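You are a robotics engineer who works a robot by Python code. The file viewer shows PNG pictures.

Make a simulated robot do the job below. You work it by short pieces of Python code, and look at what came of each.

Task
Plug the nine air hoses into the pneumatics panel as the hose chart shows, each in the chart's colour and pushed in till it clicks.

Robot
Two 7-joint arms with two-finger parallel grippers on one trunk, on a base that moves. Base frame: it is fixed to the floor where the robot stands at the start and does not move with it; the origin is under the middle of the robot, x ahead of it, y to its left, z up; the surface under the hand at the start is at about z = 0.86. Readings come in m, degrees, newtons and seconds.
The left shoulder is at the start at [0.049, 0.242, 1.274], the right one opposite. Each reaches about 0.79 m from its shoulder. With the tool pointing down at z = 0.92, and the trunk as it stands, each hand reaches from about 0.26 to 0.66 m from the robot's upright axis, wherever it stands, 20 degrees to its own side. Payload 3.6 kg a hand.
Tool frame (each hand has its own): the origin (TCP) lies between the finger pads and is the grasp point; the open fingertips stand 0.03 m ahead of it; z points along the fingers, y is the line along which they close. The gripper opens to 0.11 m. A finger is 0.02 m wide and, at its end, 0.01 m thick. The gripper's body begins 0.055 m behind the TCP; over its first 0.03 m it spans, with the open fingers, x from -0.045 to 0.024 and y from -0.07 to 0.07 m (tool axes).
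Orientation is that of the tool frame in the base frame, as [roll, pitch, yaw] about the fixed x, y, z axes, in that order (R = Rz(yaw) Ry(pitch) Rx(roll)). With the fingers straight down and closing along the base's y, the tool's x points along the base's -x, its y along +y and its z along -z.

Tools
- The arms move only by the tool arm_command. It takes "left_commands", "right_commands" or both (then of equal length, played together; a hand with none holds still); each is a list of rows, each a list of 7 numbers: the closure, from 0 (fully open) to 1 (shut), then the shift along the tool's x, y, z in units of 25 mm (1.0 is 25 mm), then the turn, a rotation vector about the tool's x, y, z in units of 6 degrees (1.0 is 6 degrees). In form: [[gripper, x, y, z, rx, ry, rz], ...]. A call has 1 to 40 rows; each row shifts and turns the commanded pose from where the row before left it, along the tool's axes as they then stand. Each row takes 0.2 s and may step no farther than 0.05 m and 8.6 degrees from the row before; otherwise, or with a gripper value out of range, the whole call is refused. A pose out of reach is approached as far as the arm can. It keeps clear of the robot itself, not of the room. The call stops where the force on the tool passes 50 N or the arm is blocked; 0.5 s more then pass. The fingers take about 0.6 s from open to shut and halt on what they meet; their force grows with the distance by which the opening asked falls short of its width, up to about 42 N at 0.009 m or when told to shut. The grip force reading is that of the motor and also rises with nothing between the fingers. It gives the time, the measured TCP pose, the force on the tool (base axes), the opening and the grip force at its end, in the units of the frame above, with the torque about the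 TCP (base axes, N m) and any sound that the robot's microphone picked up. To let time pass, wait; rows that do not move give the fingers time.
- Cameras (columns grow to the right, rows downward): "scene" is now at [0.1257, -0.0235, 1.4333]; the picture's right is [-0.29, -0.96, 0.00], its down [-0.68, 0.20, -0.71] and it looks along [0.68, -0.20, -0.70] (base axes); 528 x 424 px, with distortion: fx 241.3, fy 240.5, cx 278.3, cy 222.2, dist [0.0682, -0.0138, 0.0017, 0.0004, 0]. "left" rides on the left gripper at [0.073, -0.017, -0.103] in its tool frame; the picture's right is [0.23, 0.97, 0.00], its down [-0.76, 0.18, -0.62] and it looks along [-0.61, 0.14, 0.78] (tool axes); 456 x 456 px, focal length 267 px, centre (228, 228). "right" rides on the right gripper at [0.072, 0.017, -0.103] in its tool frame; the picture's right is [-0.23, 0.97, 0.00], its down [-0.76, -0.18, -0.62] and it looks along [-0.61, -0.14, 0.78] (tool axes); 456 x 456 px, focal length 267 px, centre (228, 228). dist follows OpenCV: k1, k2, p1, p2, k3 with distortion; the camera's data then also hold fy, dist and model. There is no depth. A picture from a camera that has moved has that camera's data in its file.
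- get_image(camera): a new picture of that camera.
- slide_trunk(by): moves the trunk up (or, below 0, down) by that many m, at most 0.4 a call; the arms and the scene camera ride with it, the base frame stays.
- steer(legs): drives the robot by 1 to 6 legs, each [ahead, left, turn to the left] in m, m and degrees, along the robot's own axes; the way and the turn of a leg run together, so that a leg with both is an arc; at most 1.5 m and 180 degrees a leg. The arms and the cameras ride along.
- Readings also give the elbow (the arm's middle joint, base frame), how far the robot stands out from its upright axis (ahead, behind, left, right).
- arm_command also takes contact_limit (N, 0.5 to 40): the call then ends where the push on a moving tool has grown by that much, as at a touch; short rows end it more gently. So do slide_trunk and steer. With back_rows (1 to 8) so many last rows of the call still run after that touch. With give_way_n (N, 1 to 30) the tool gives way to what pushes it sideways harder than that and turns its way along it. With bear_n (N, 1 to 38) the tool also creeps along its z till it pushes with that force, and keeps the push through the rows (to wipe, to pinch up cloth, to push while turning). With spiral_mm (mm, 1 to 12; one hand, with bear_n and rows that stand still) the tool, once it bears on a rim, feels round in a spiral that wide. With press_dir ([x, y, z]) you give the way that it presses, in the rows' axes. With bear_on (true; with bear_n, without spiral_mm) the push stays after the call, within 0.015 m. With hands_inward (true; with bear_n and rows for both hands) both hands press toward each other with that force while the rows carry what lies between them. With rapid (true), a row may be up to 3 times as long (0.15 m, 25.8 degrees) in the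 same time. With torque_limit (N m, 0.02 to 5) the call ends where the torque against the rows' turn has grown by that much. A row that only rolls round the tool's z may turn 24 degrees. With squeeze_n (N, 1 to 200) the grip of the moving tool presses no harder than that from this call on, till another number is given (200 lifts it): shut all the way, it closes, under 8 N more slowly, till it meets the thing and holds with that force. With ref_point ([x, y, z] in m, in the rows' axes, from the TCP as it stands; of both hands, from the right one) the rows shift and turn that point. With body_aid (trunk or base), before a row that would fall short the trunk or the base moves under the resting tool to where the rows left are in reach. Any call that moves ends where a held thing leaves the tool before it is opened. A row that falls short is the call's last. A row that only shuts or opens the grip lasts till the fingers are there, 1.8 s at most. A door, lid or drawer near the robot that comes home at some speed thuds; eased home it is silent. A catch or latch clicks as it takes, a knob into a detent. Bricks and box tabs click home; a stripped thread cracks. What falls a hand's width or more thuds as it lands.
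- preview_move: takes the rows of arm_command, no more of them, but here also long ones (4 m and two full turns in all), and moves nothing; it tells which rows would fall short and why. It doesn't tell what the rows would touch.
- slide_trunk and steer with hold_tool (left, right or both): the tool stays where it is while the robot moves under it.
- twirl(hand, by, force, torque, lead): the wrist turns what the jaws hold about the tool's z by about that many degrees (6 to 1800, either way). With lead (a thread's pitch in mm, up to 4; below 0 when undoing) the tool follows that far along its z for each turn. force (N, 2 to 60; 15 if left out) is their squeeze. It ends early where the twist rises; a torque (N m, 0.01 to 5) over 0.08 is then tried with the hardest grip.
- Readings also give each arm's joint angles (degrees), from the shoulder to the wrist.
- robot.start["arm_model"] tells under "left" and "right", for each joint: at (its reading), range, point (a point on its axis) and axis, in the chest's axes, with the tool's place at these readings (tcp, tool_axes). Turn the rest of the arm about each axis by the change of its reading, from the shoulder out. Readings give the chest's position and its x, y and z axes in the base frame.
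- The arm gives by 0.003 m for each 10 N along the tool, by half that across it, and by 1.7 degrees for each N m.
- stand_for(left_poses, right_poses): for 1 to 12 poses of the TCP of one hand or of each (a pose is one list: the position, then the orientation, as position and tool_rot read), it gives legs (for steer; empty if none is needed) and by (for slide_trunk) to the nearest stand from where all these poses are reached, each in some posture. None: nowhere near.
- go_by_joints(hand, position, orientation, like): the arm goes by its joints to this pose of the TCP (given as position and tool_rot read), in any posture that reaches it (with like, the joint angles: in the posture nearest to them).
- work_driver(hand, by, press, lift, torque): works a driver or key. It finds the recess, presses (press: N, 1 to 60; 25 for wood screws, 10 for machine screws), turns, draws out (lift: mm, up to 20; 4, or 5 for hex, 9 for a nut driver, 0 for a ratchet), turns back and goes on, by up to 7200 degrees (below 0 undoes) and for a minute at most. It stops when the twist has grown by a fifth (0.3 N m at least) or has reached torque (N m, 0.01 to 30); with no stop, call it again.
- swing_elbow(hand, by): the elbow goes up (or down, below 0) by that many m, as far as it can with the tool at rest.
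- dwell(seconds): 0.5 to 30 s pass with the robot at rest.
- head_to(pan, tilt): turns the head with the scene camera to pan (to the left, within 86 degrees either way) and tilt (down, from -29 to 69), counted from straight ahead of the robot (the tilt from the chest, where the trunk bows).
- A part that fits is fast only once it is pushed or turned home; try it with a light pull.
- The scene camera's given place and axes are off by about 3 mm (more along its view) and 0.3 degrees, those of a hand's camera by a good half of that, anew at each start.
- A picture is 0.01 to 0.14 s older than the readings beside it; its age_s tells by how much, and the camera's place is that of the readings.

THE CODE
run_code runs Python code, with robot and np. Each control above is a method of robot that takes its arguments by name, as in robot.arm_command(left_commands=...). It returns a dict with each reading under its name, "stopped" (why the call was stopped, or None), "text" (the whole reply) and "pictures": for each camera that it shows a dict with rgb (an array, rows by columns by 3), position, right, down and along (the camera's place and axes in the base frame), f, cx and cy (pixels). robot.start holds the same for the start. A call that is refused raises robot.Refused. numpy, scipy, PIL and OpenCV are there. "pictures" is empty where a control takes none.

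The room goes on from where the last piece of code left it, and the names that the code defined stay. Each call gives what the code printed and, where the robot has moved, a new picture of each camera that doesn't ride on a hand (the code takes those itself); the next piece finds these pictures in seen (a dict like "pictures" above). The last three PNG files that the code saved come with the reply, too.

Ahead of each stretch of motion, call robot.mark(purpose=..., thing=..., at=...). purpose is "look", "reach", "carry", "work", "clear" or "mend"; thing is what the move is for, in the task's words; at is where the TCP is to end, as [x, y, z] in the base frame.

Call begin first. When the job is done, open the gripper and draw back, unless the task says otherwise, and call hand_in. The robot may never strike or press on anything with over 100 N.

Request:
begin()

```text
The code runs in /workdir/runs/start0.
time: 0.0
left_position: [0.4122, 0.012, 1.3449]
left_tool_rot: [180.0, 0.0, -179.9]
left_contact_force: [-0.2, -1.4, -0.4]
left_torque: [0.01, -0.04, 0.01]
left_opening: 0.1101
left_grip_force: 0.0
left_joint angles: [137.5, 9.7, -100.4, 78.3, -88.8, 119.3, -153.2]
left_elbow: [0.283, 0.2677, 1.483]
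right_position: [0.2925, -0.2895, 1.253]
right_tool_rot: [-179.9, 0.0, -179.9]
right_contact_force: [0.0, 0.2, 0.0]
right_torque: [0.01, 0.03, -0.02]
right_opening: 0.1099
right_grip_force: 0.1
right_joint angles: [9.5, 138.9, 13.4, 131.4, 163.9, -84.6, 61.1]
right_elbow: [0.0569, -0.4387, 1.5142]
trunk travel left (down, up): [-0.389, 0.374]
robot x, y, heading: [-0.0011, 0.0017, 0.1]
stands out: [0.467, 0.27, 0.333, 0.518]
chest position: [0.0291, 0.0004, 1.2749]
chest axes: [[0.9968, 0.0, -0.0802], [0.0, 1.0, 0.0001], [0.0802, -0.0001, 0.9968]]
head pan, tilt: [-16.7, 44.8]
at 0 s; pictures: scene
```

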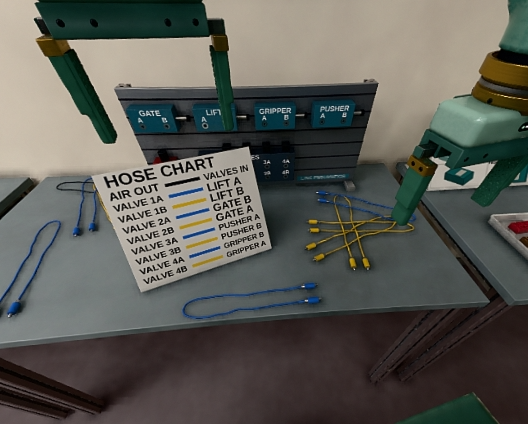

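```python
import numpy as np, cv2
from PIL import Image
print(robot.start.keys())
print(robot.start['arm_model'])
def save(p,name,scale=1):
    im=Image.fromarray(p['rgb'].astype(np.uint8))
    if scale!=1: im=im.resize((int(im.width*scale),int(im.height*scale)),Image.LANCZOS)
    im.save(name)
for c in ['scene','left','right']:
    r=robot.get_image(camera=c)
    p=r['pictures'][c]
    print(c,{k:v for k,v in p.items() if k!='rgb'})
    save(p,c+'.png',2.5 if c=='scene' else 2)
```

```text
dict_keys(['stopped', 'text', 'time', 'left_position', 'left_tool_rot', 'left_contact_force', 'left_torque', 'left_opening', 'left_grip_force', 'left_joint angles', 'left_elbow', 'right_position', 'right_tool_rot', 'right_contact_force', 'right_torque', 'right_opening', 'right_grip_force', 'right_joint angles', 'right_elbow', 'trunk travel left (down, up)', 'robot x, y, heading', 'stands out', 'chest position', 'chest axes', 'head pan, tilt', 'pictures', 'arm_model'])
{'left': {'at': [137.48, 9.67, -100.4, 78.27, -88.78, 119.28, -153.23], 'range': [[-66.0, 170.0], [-23.0, 147.0], [-147.0, 147.0], [2.0, 144.0], [-164.0, 164.0], [-164.0, 164.0], [-172.0, 172.0]], 'point': [[0.0195, 0.1738, 0.0002], [0.0195, 0.2419, 0.0002], [0.0819, 0.2576, 0.0682], [0.2344, 0.2661, 0.2269], [0.2866, 0.1923, 0.2613], [0.36, 0.013, 0.2903], [0.3644, 0.013, 0.2354]], 'axis': [[0.0, -1.0, 0.0001], [-0.7373, 0.0001, 0.6756], [-0.666, -0.1681, -0.7267], [0.7047, 0.1778, -0.6869], [-0.375, 0.9152, -0.1478], [0.3469, 0.7742, 0.5294], [-0.0805, 0.0006, 0.9968]], 'slides': [False, False, False, False, False, False, False], 'tcp': [0.3753, 0.0129, 0.1009], 'tool_axes': [[-0.9968, -0.0021, -0.0805], [-0.002, 1.0, -0.0007], [0.0805, -0.0006, -0.9968]]}, 'right': {'at': [9.48, 138.93, 13.44, 131.43, 163.86, -84.6,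 61.06], 'range': [[-66.0, 170.0], [-23.0, 147.0], [-147.0, 147.0], [2.0, 144.0], [-164.0, 164.0], [-164.0, 164.0], [-172.0, 172.0]], 'point': [[0.0195, -0.1735, 0.0003], [0.0195, -0.2415, 0.0003], [0.0079, -0.303, 0.0699], [0.0079, -0.4414, 0.2414], [0.0954, -0.4002, 0.2398], [0.2486, -0.2894, 0.1891], [0.253, -0.2893, 0.1343]], 'axis': [[0.0, -1.0, 0.0001], [-0.9863, 0.0, -0.1651], [-0.1244, -0.6569, 0.7437], [-0.3346, 0.7334, 0.5918], [0.7827, 0.566, -0.2588], [0.7961, -0.4175, -0.438], [0.08, 0.0003, -0.9968]], 'slides': [False, False, False, False, False, False, False], 'tcp': [0.2638, -0.2893, -0.0003], 'tool_axes': [[-0.9968, -0.0017, -0.08], [-0.0017, 1.0, 0.0001], [0.08, 0.0003, -0.9968]]}}
scene {'position': array([ 0.1257, -0.0235,  1.4333]), 'right': array([-0.2867, -0.958 ,  0.    ]), 'down': array([-0.6752,  0.2021, -0.7094]), 'along': array([ 0.6797, -0.2034, -0.7048]), 'f': 241.3, 'cx': 278.3, 'cy': 222.2, 'fy': 240.5, 'dist': array([ 0.0682, -0.0138,  0.0017,  0.0004,  0.    ]), 'model': 'radial', 'age_s': 0.046}
left {'position': array([ 0.3402, -0.0048,  1.449 ]), 'right': array([-2.297e-01,  9.733e-01, -4.000e-04]), 'down': array([0.761 , 0.1799, 0.6233]), 'along': array([ 0.6067,  0.1429, -0.782 ]), 'f': 266.6, 'cx': 228.0, 'cy': 228.0, 'age_s': 0.05}
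right {'position': array([ 0.2206, -0.2731,  1.3556]), 'right': array([2.263e-01, 9.740e-01, 1.000e-04]), 'down': array([ 0.7625, -0.1773,  0.6222]), 'along': array([ 0.606 , -0.1407, -0.7828]), 'f': 266.6, 'cx': 228.0, 'cy': 228.0, 'age_s': 0.035}
at 0 s; pictures: scene.png, left.png, right.png
```

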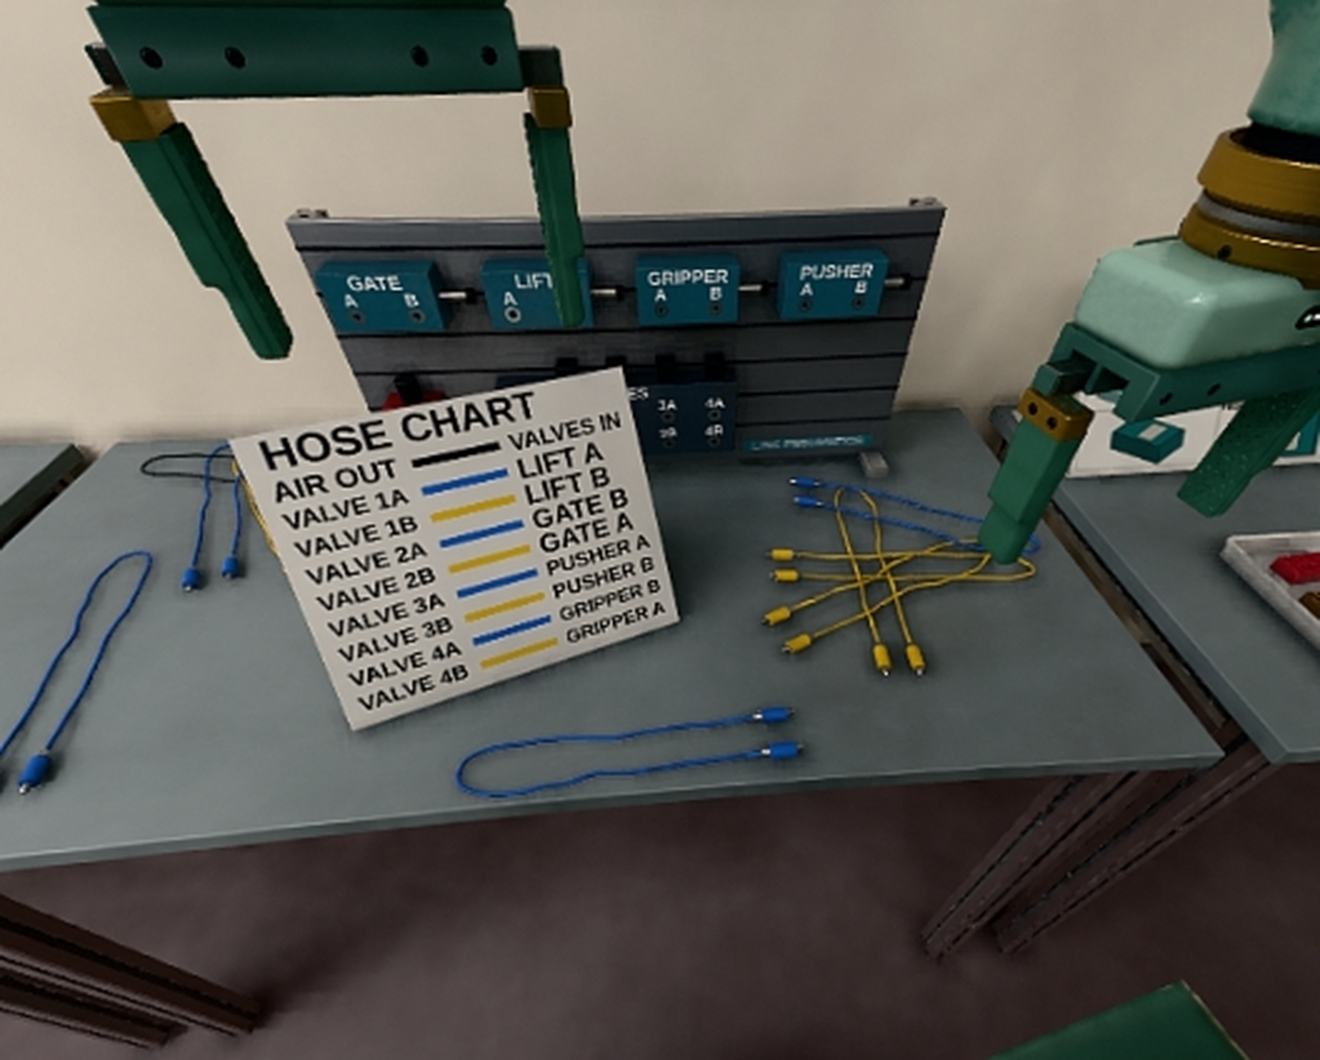

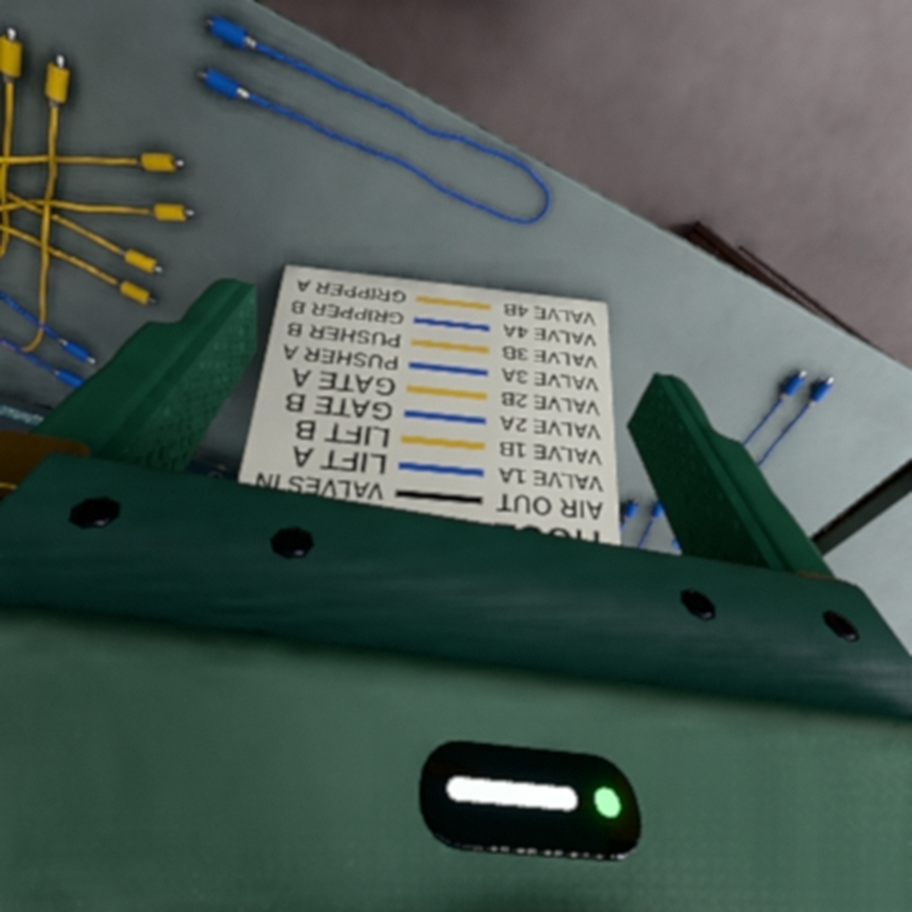

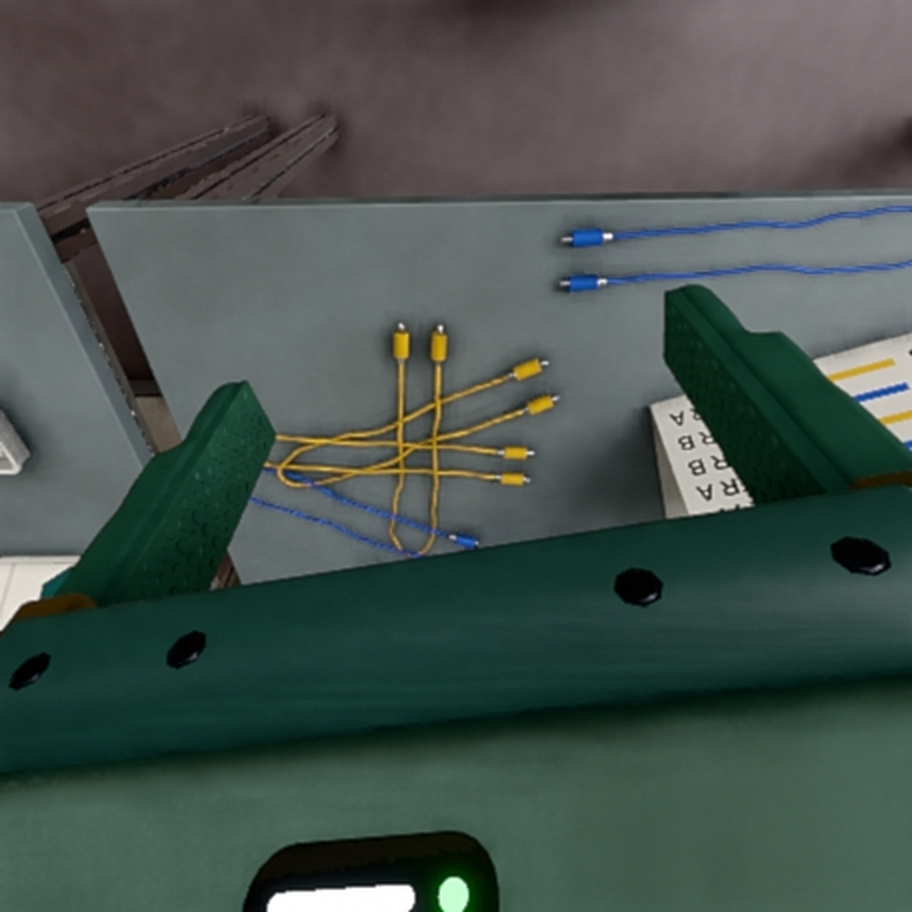

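```python
from scipy.spatial.transform import Rotation as Rot
np.set_printoptions(precision=4,suppress=True,linewidth=160)
def pic(c):
    return robot.get_image(camera=c)['pictures'][c]
def camR(p):
    R=np.array([p['right'],p['down'],p['along']],float).T
    U,_,Vt=np.linalg.svd(R); return U@Vt
def camK(p):
    return np.array([[p['f'],0,p['cx']],[0,p.get('fy',p['f']),p['cy']],[0,0,1.]])
def camD(p):
    return np.array(p.get('dist',np.zeros(5)),float)
def ray(p,uv):
    n=cv2.undistortPoints(np.array([[uv]],float),camK(p),camD(p))[0,0]
    d=camR(p)@np.array([n[0],n[1],1.]); return np.array(p['position'],float),d/np.linalg.norm(d)
def onplane(p,uv,z=0.86,n=(0,0,1),p0=None):
    o,d=ray(p,uv); n=np.array(n,float)
    if p0 is None: p0=np.array([0,0,z])
    return o+d*((np.array(p0)-o)@n/(d@n))
def proj(p,X):
    X=np.atleast_2d(np.array(X,float)); Xc=(X-p['position'])@camR(p)
    uv,_=cv2.projectPoints(Xc,np.zeros(3),np.zeros(3),camK(p),camD(p)); return uv[:,0,:].squeeze()
def tri(*obs):
    A=np.zeros((3,3));b=np.zeros(3);rs=[]
    for p,uv in obs:
        o,d=ray(p,uv);M=np.eye(3)-np.outer(d,d);A+=M;b+=M@o;rs.append((o,M))
    X=np.linalg.solve(A,b);return X,[round(float(np.linalg.norm(M@(X-o))),4) for o,M in rs]
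def crop(p,box,name,scale=6,grid=10):
    from PIL import ImageDraw
    x0,y0,x1,y1=[int(v) for v in box]
    im=Image.fromarray(p['rgb'].astype(np.uint8)).crop((x0,y0,x1,y1)).resize(((x1-x0)*scale,(y1-y0)*scale),Image.BICUBIC)
    d=ImageDraw.Draw(im)
    if grid:
        for x in range((x0//grid+1)*grid,x1,grid):
            X=(x-x0+0.5)*scale; d.line([(X,0),(X,8)],fill=(255,255,0)); d.text((X+2,8),str(x),fill=(255,255,0))
        for y in range((y0//grid+1)*grid,y1,grid):
            Y=(y-y0+0.5)*scale; d.line([(0,Y),(8,Y)],fill=(255,255,0)); d.text((10,Y-5),str(y),fill=(255,255,0))
    im.save(name)
S0=pic('scene');L0=pic('left');R0=pic('right')
for n,uv in dict(tabFL=(0,345),tabFR=(489,301),tabBR=(385,163),tabBL=(48,178),chBL=(142,291),chBR=(272,248),blue1=(310,286),blue2=(314,300),foot=(351,189)).items():
    print(n,onplane(S0,uv))
print('chart BL',tri((S0,(141.6,291.2)),(L0,(303,151))))
print('chart BR',tri((S0,(271.6,248)),(L0,(143.5,133)),(R0,(325,203))))
print('blue plug',tri((S0,(310,286)),(L0,(111,41.5)),(R0,(291,141.5))))
print('blue plug',tri((S0,(314,300)),(L0,(114,15.5)),(R0,(294,119))))
crop(S0,(105,70,385,200),'a.png',5)
crop(S0,(280,170,430,320),'b.png',7)
crop(S0,(0,160,150,330),'c.png',6)
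```

```text
tabFL [0.4933 0.4864 0.86  ]
tabFR [ 0.2683 -0.6049  0.86  ]
tabBR [ 0.8995 -0.7442  0.86  ]
tabBL [1.1752 0.6042 0.86  ]
chBL [0.5384 0.2187 0.86  ]
chBR [ 0.5771 -0.1386  0.86  ]
blue1 [ 0.4243 -0.2004  0.86  ]
blue2 [ 0.3849 -0.1951  0.86  ]
foot [ 0.7737 -0.5121  0.86  ]
chart BL (array([0.537 , 0.2184, 0.8615]), [0.0005, 0.0005])
chart BR (array([ 0.5793, -0.1383,  0.8618]), [0.0027, 0.0009, 0.0028])
blue plug (array([ 0.4242, -0.2002,  0.8646]), [0.0022, 0.0013, 0.0018])
blue plug (array([ 0.3839, -0.193 ,  0.8681]), [0.0024, 0.0015, 0.0017])
at 0 s; pictures: a.png, b.png, c.png
```

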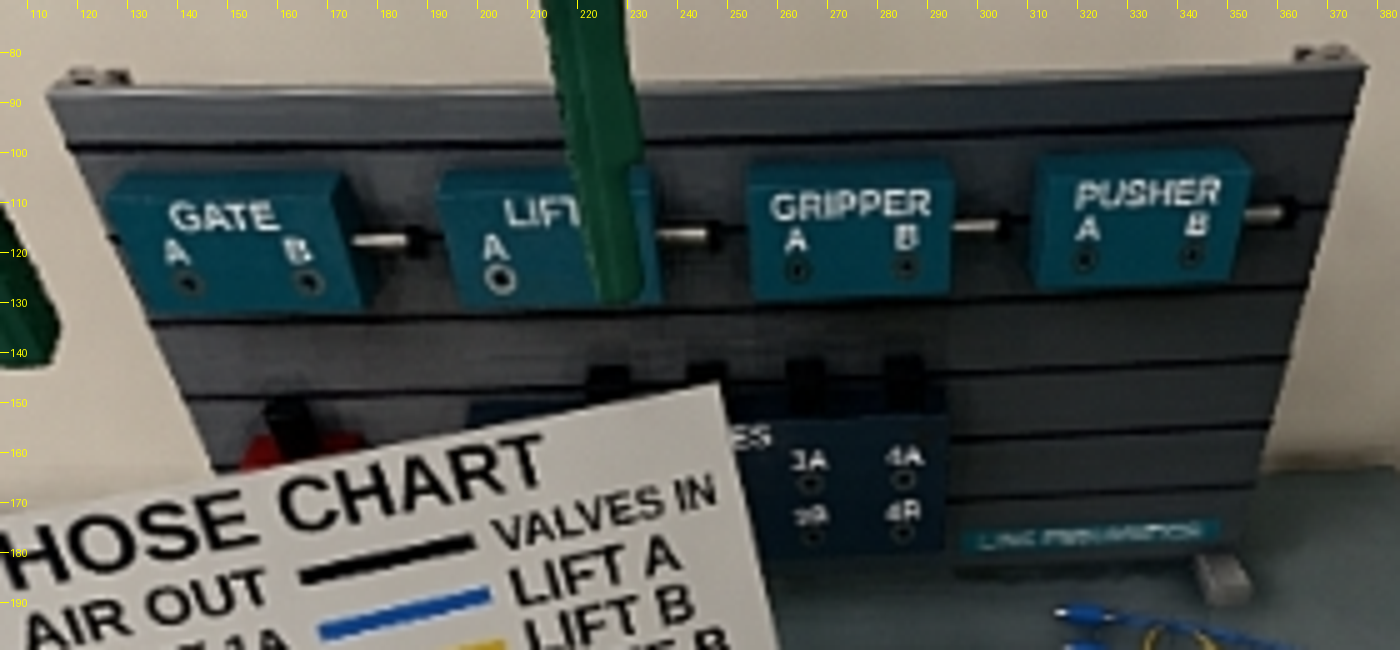

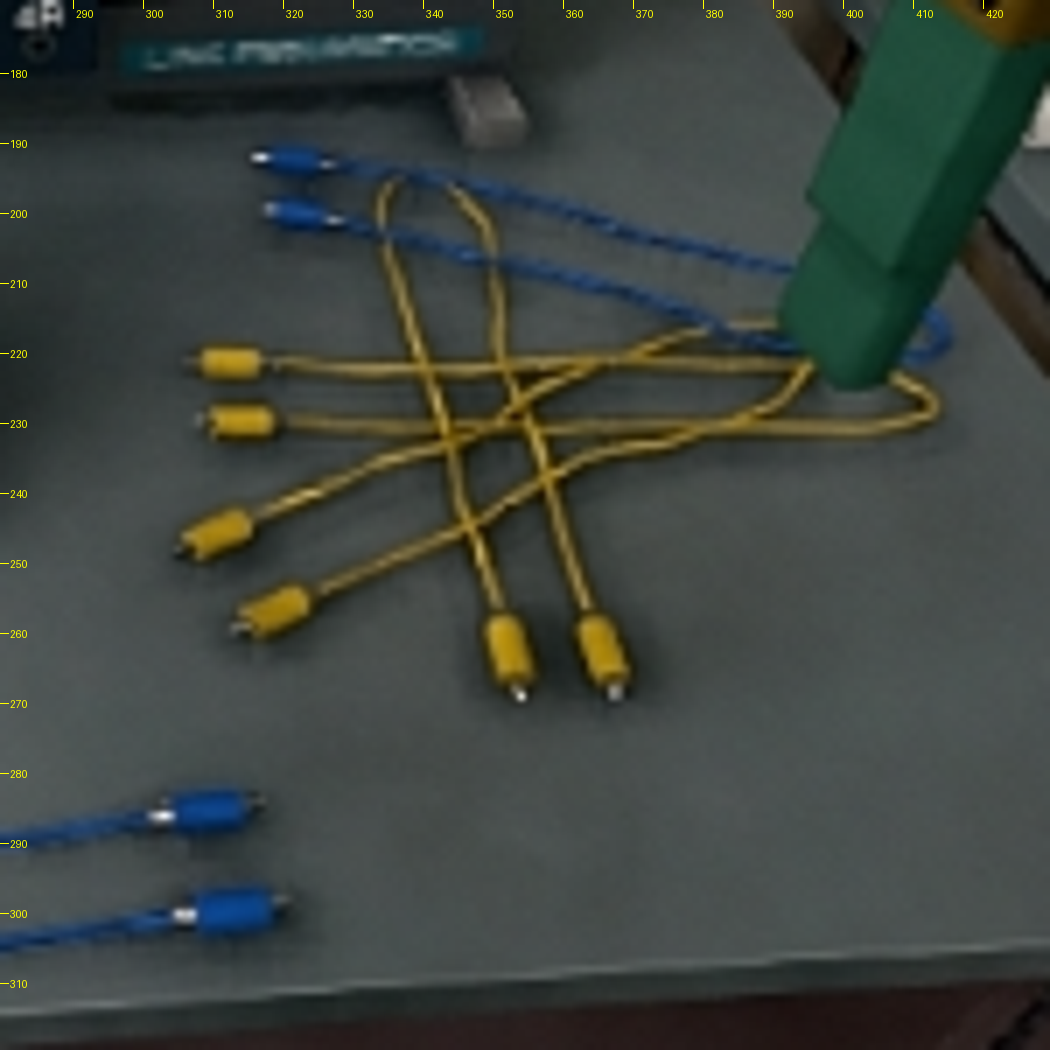

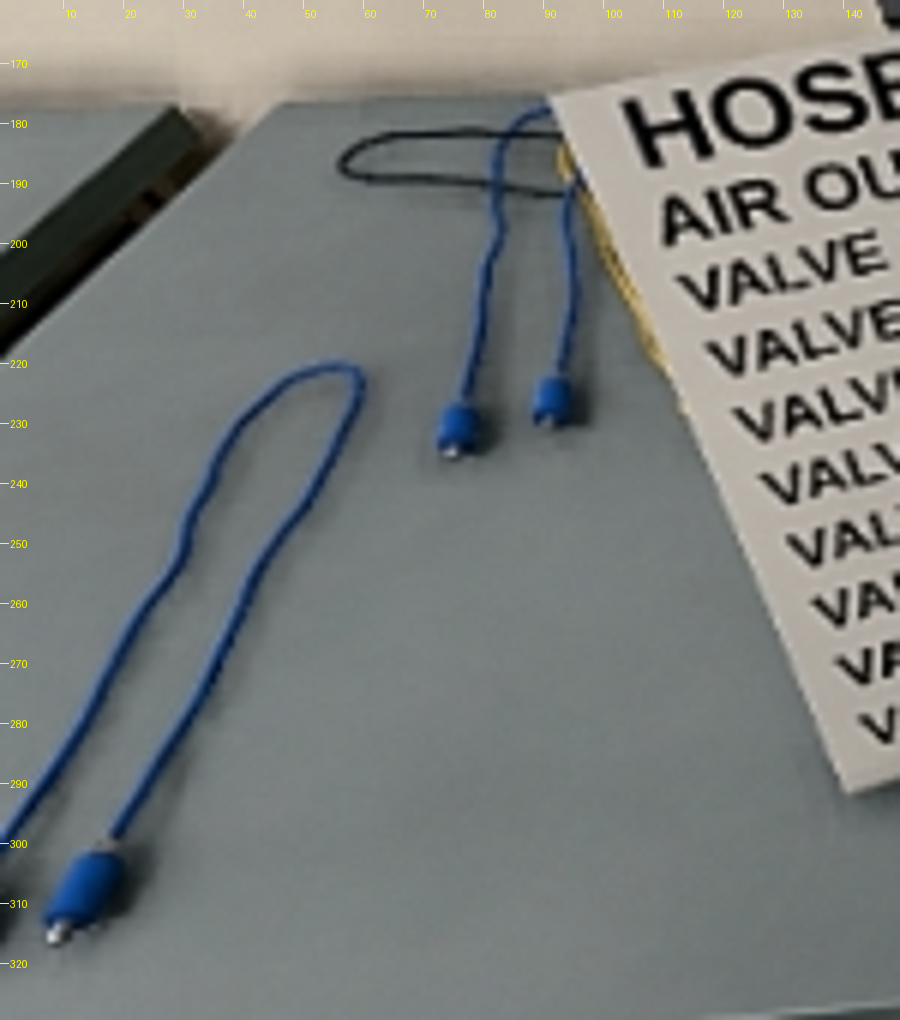

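```python
BL=np.array([0.537,0.2184,0.8615]);BR=np.array([0.5785,-0.1383,0.8615]);e=(BR-BL)/np.linalg.norm(BR-BL)
TL=onplane(S0,(91.5,175.5),n=e,p0=BL);TR=onplane(S0,(248,146),n=e,p0=BR);print(TL,TR)
print('black bar',tri((S0,(182.5,181.7)),(L0,(219.5,248))))
# panel
print(onplane(S0,(296,184)),onplane(S0,(343,181.5)))
crop(S0,(85,135,285,300),'a.png',6)
crop(R0,(100,140,340,310),'b.png',5)
```

```text
[0.6814 0.2352 1.1228] [ 0.7342 -0.1202  1.1177]
black bar (array([0.6858, 0.0612, 1.0703]), [0.0014, 0.0014])
[ 0.867  -0.3193  0.86  ] [ 0.8279 -0.506   0.86  ]
at 0 s; pictures: a.png, b.png
```

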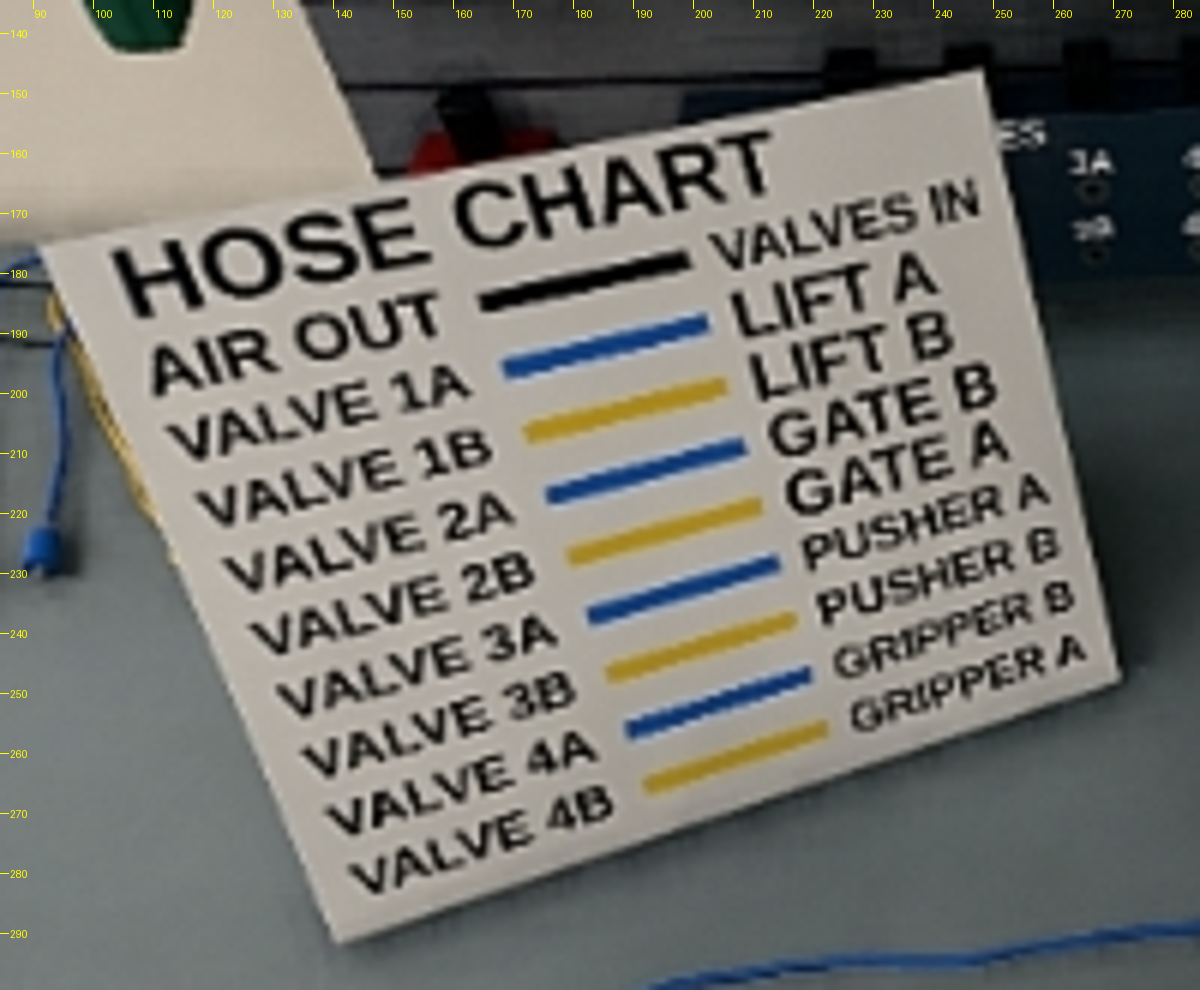

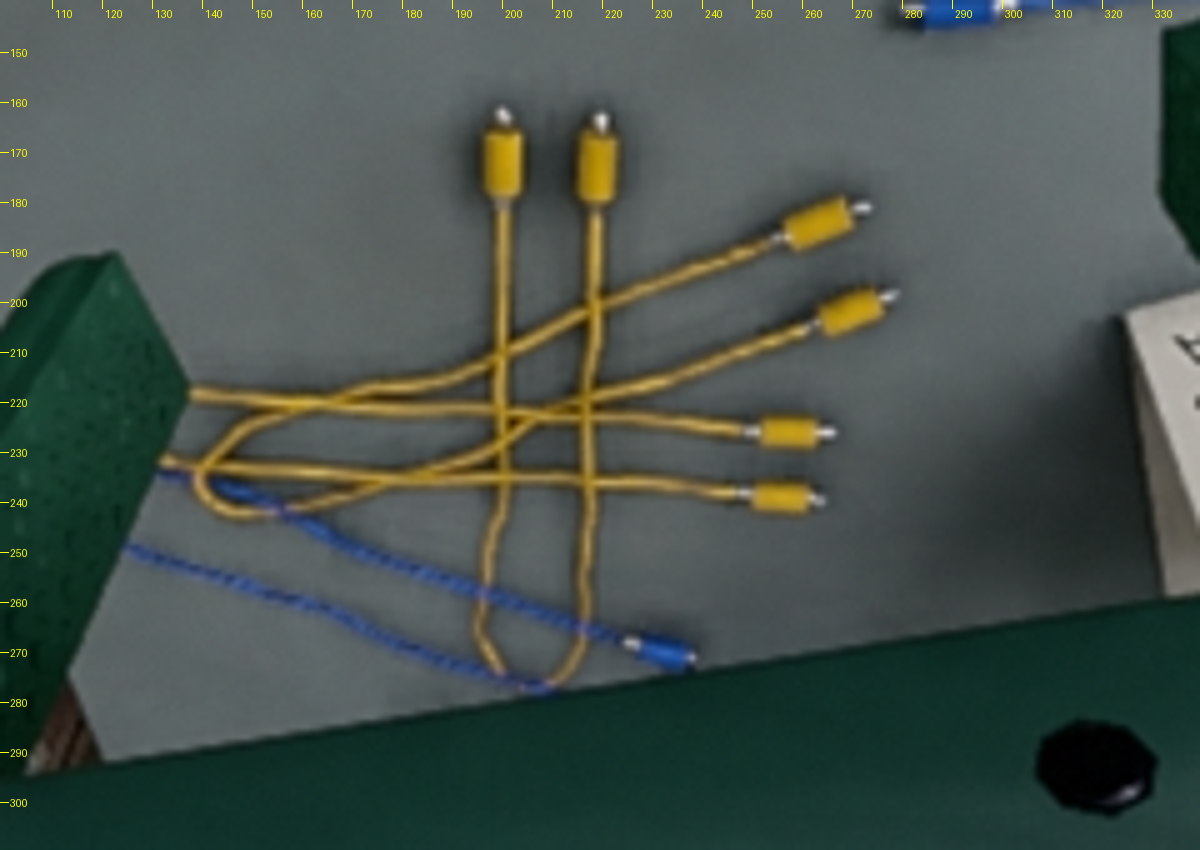

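```python
robot.mark(purpose="look",thing="pneumatics panel and hoses behind the hose chart",at=[0.412,0.012,1.645])
r=robot.slide_trunk(by=0.30);print(r['text'])
r=robot.head_to(pan=3,tilt=50);print(r['text'])
S1=pic('scene');L1=pic('left');R1=pic('right')
save(S1,'a.png',2.5);save(L1,'b.png',2);save(R1,'c.png',2)
```

```text
time: 4.1
left_position: [0.4119, 0.0127, 1.6442]
left_tool_rot: [180.0, 0.0, -179.9]
left_contact_force: [0.3, 0.3, -0.6]
left_torque: [0.0, 0.0, 0.0]
left_opening: 0.1101
left_grip_force: 0.1
left_joint angles: [132.0, 7.1, -103.5, 71.2, -89.4, 120.0, -159.0]
left_elbow: [0.2566, 0.2509, 1.7814]
right_position: [0.2925, -0.2908, 1.5524]
right_tool_rot: [-179.9, -0.1, -179.9]
right_contact_force: [-0.3, 0.4, 0.2]
right_torque: [-0.02, -0.01, 0.01]
right_opening: 0.1099
right_grip_force: 0.1
right_joint angles: [-0.3, 142.8, 13.4, 126.5, 163.9, -81.2, 56.2]
right_elbow: [0.0508, -0.4244, 1.8292]
trunk travel left (down, up): [-0.689, 0.074]
robot x, y, heading: [-0.0011, 0.0017, 0.1]
stands out: [0.467, 0.27, 0.322, 0.501]
chest position: [0.0009, -0.0008, 1.5743]
chest axes: [[1.0, 0.0, -0.0017], [0.0, 1.0, 0.0003], [0.0017, -0.0003, 1.0]]
head pan, tilt: [-16.7, 44.8]
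time: 5.3
left_position: [0.4119, 0.0127, 1.6445]
left_tool_rot: [180.0, 0.0, -179.9]
left_contact_force: [-0.6, 0.1, -0.3]
left_torque: [0.0, 0.0, -0.02]
left_opening: 0.1101
left_grip_force: 0.1
left_joint angles: [132.0, 7.1, -103.5, 71.2, -89.4, 120.1, -159.1]
left_elbow: [0.2563, 0.2511, 1.7807]
right_position: [0.2926, -0.2906, 1.5529]
right_tool_rot: [-179.9, -0.1, -179.9]
right_contact_force: [-0.8, -0.9, 0.2]
right_torque: [0.01, 0.0, -0.08]
right_opening: 0.1099
right_grip_force: 0.2
right_joint angles: [-0.2, 142.8, 13.4, 126.4, 164.0, -81.2, 56.1]
right_elbow: [0.0508, -0.4244, 1.8292]
trunk travel left (down, up): [-0.689, 0.074]
robot x, y, heading: [-0.0011, 0.0017, 0.1]
stands out: [0.467, 0.27, 0.322, 0.501]
chest position: [0.0009, -0.0007, 1.5744]
chest axes: [[1.0, 0.0, -0.0018], [0.0, 1.0, 0.0002], [0.0018, -0.0002, 1.0]]
head pan, tilt: [3.0, 50.0]
at 5 s; pictures: scene, a.png, b.png, c.png
```

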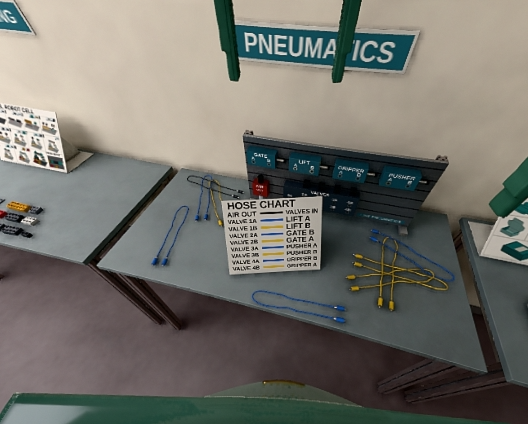

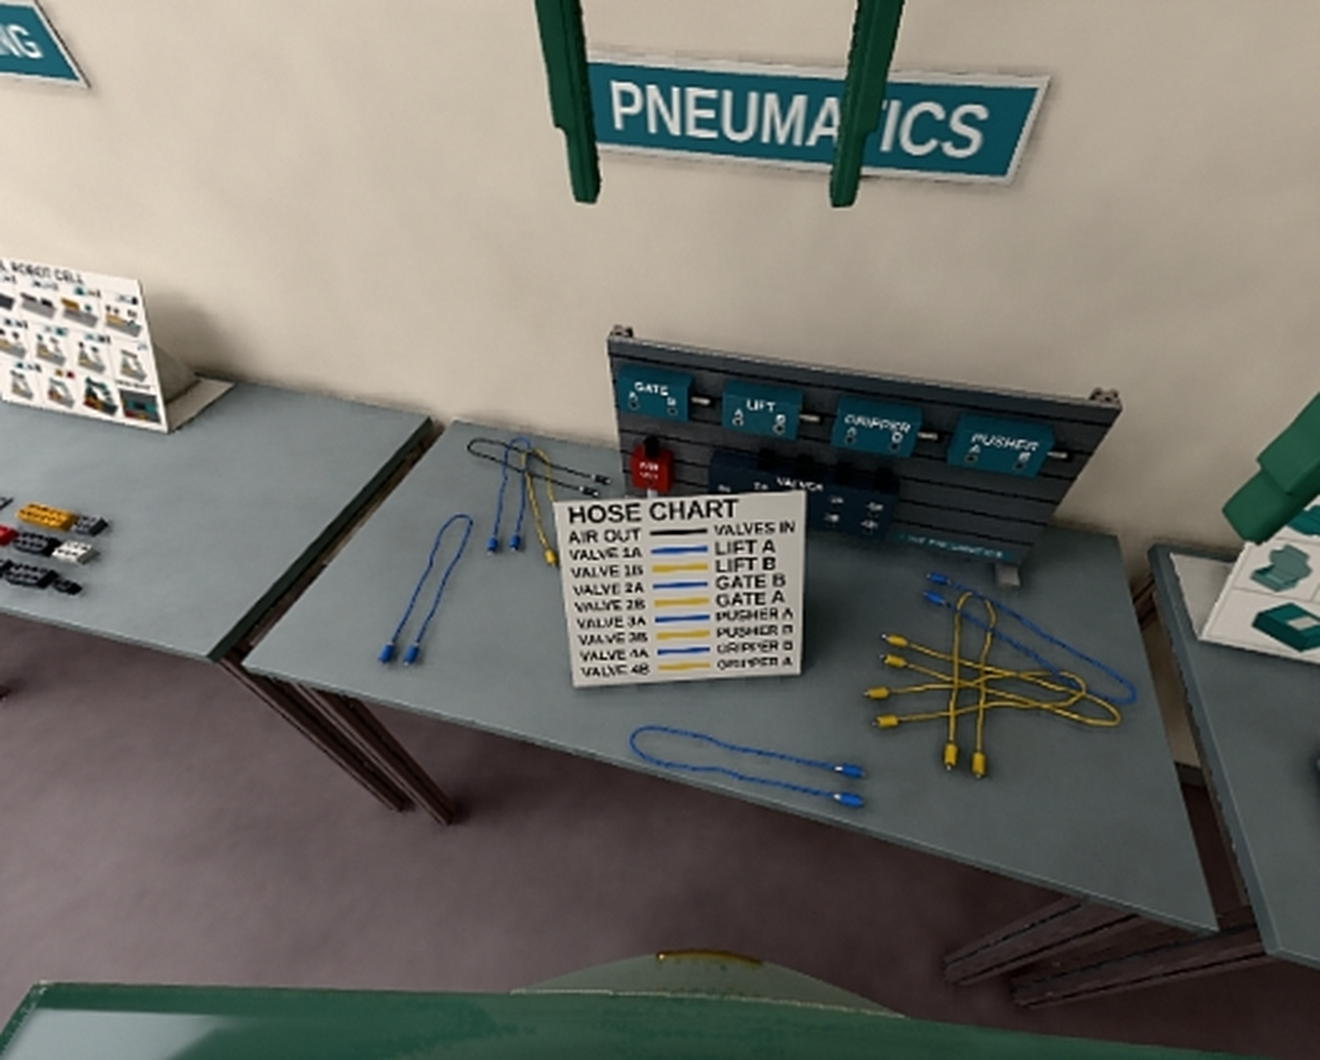

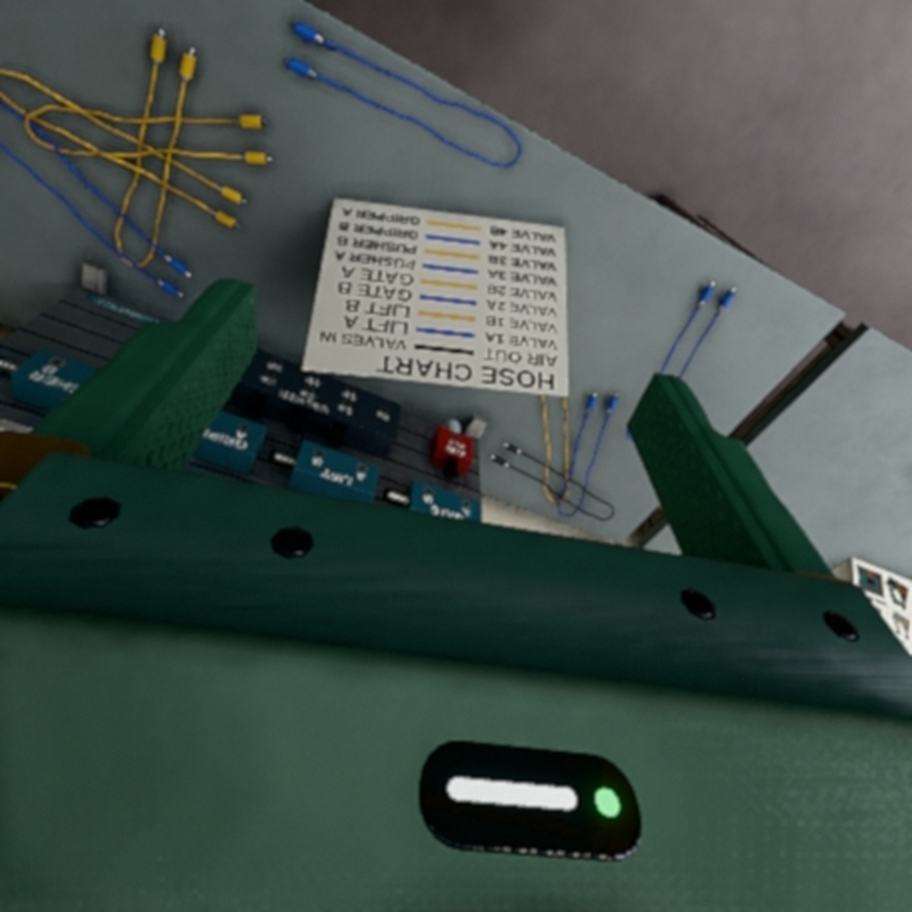

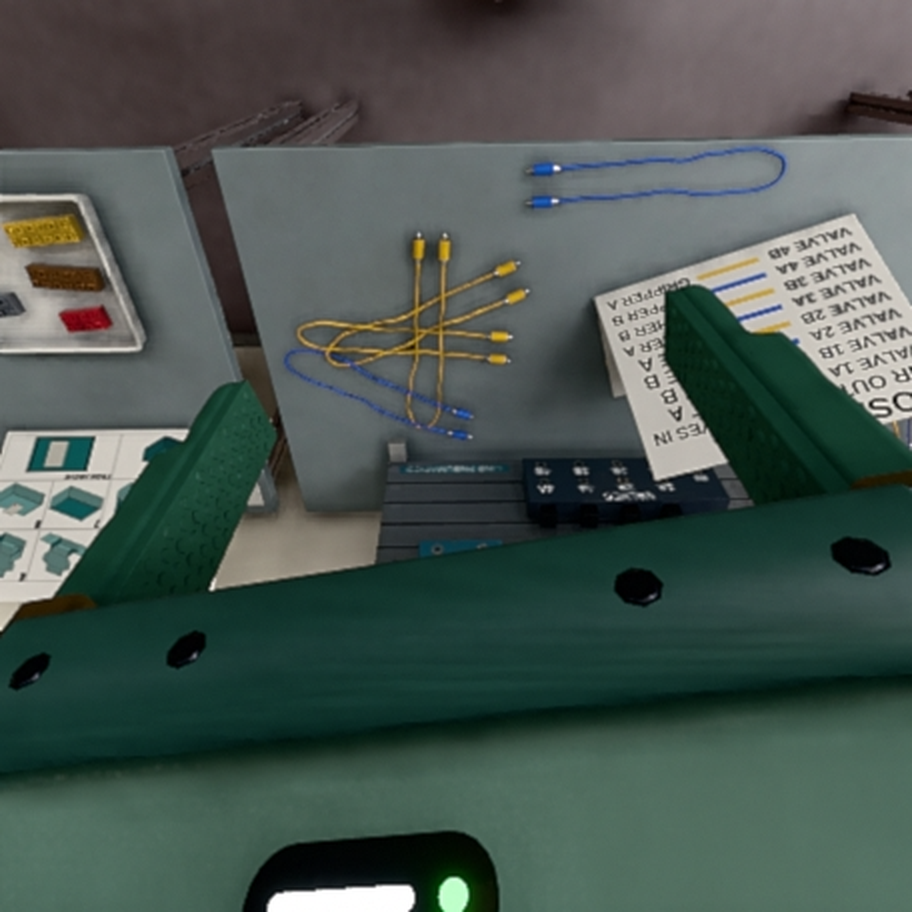

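```python
crop(S1,(235,125,455,240),'a.png',7)
crop(L1,(95,165,325,275),'b.png',6)
crop(R1,(180,130,380,290),'c.png',7)
```

```text
at 5 s; pictures: a.png, b.png, c.png
```

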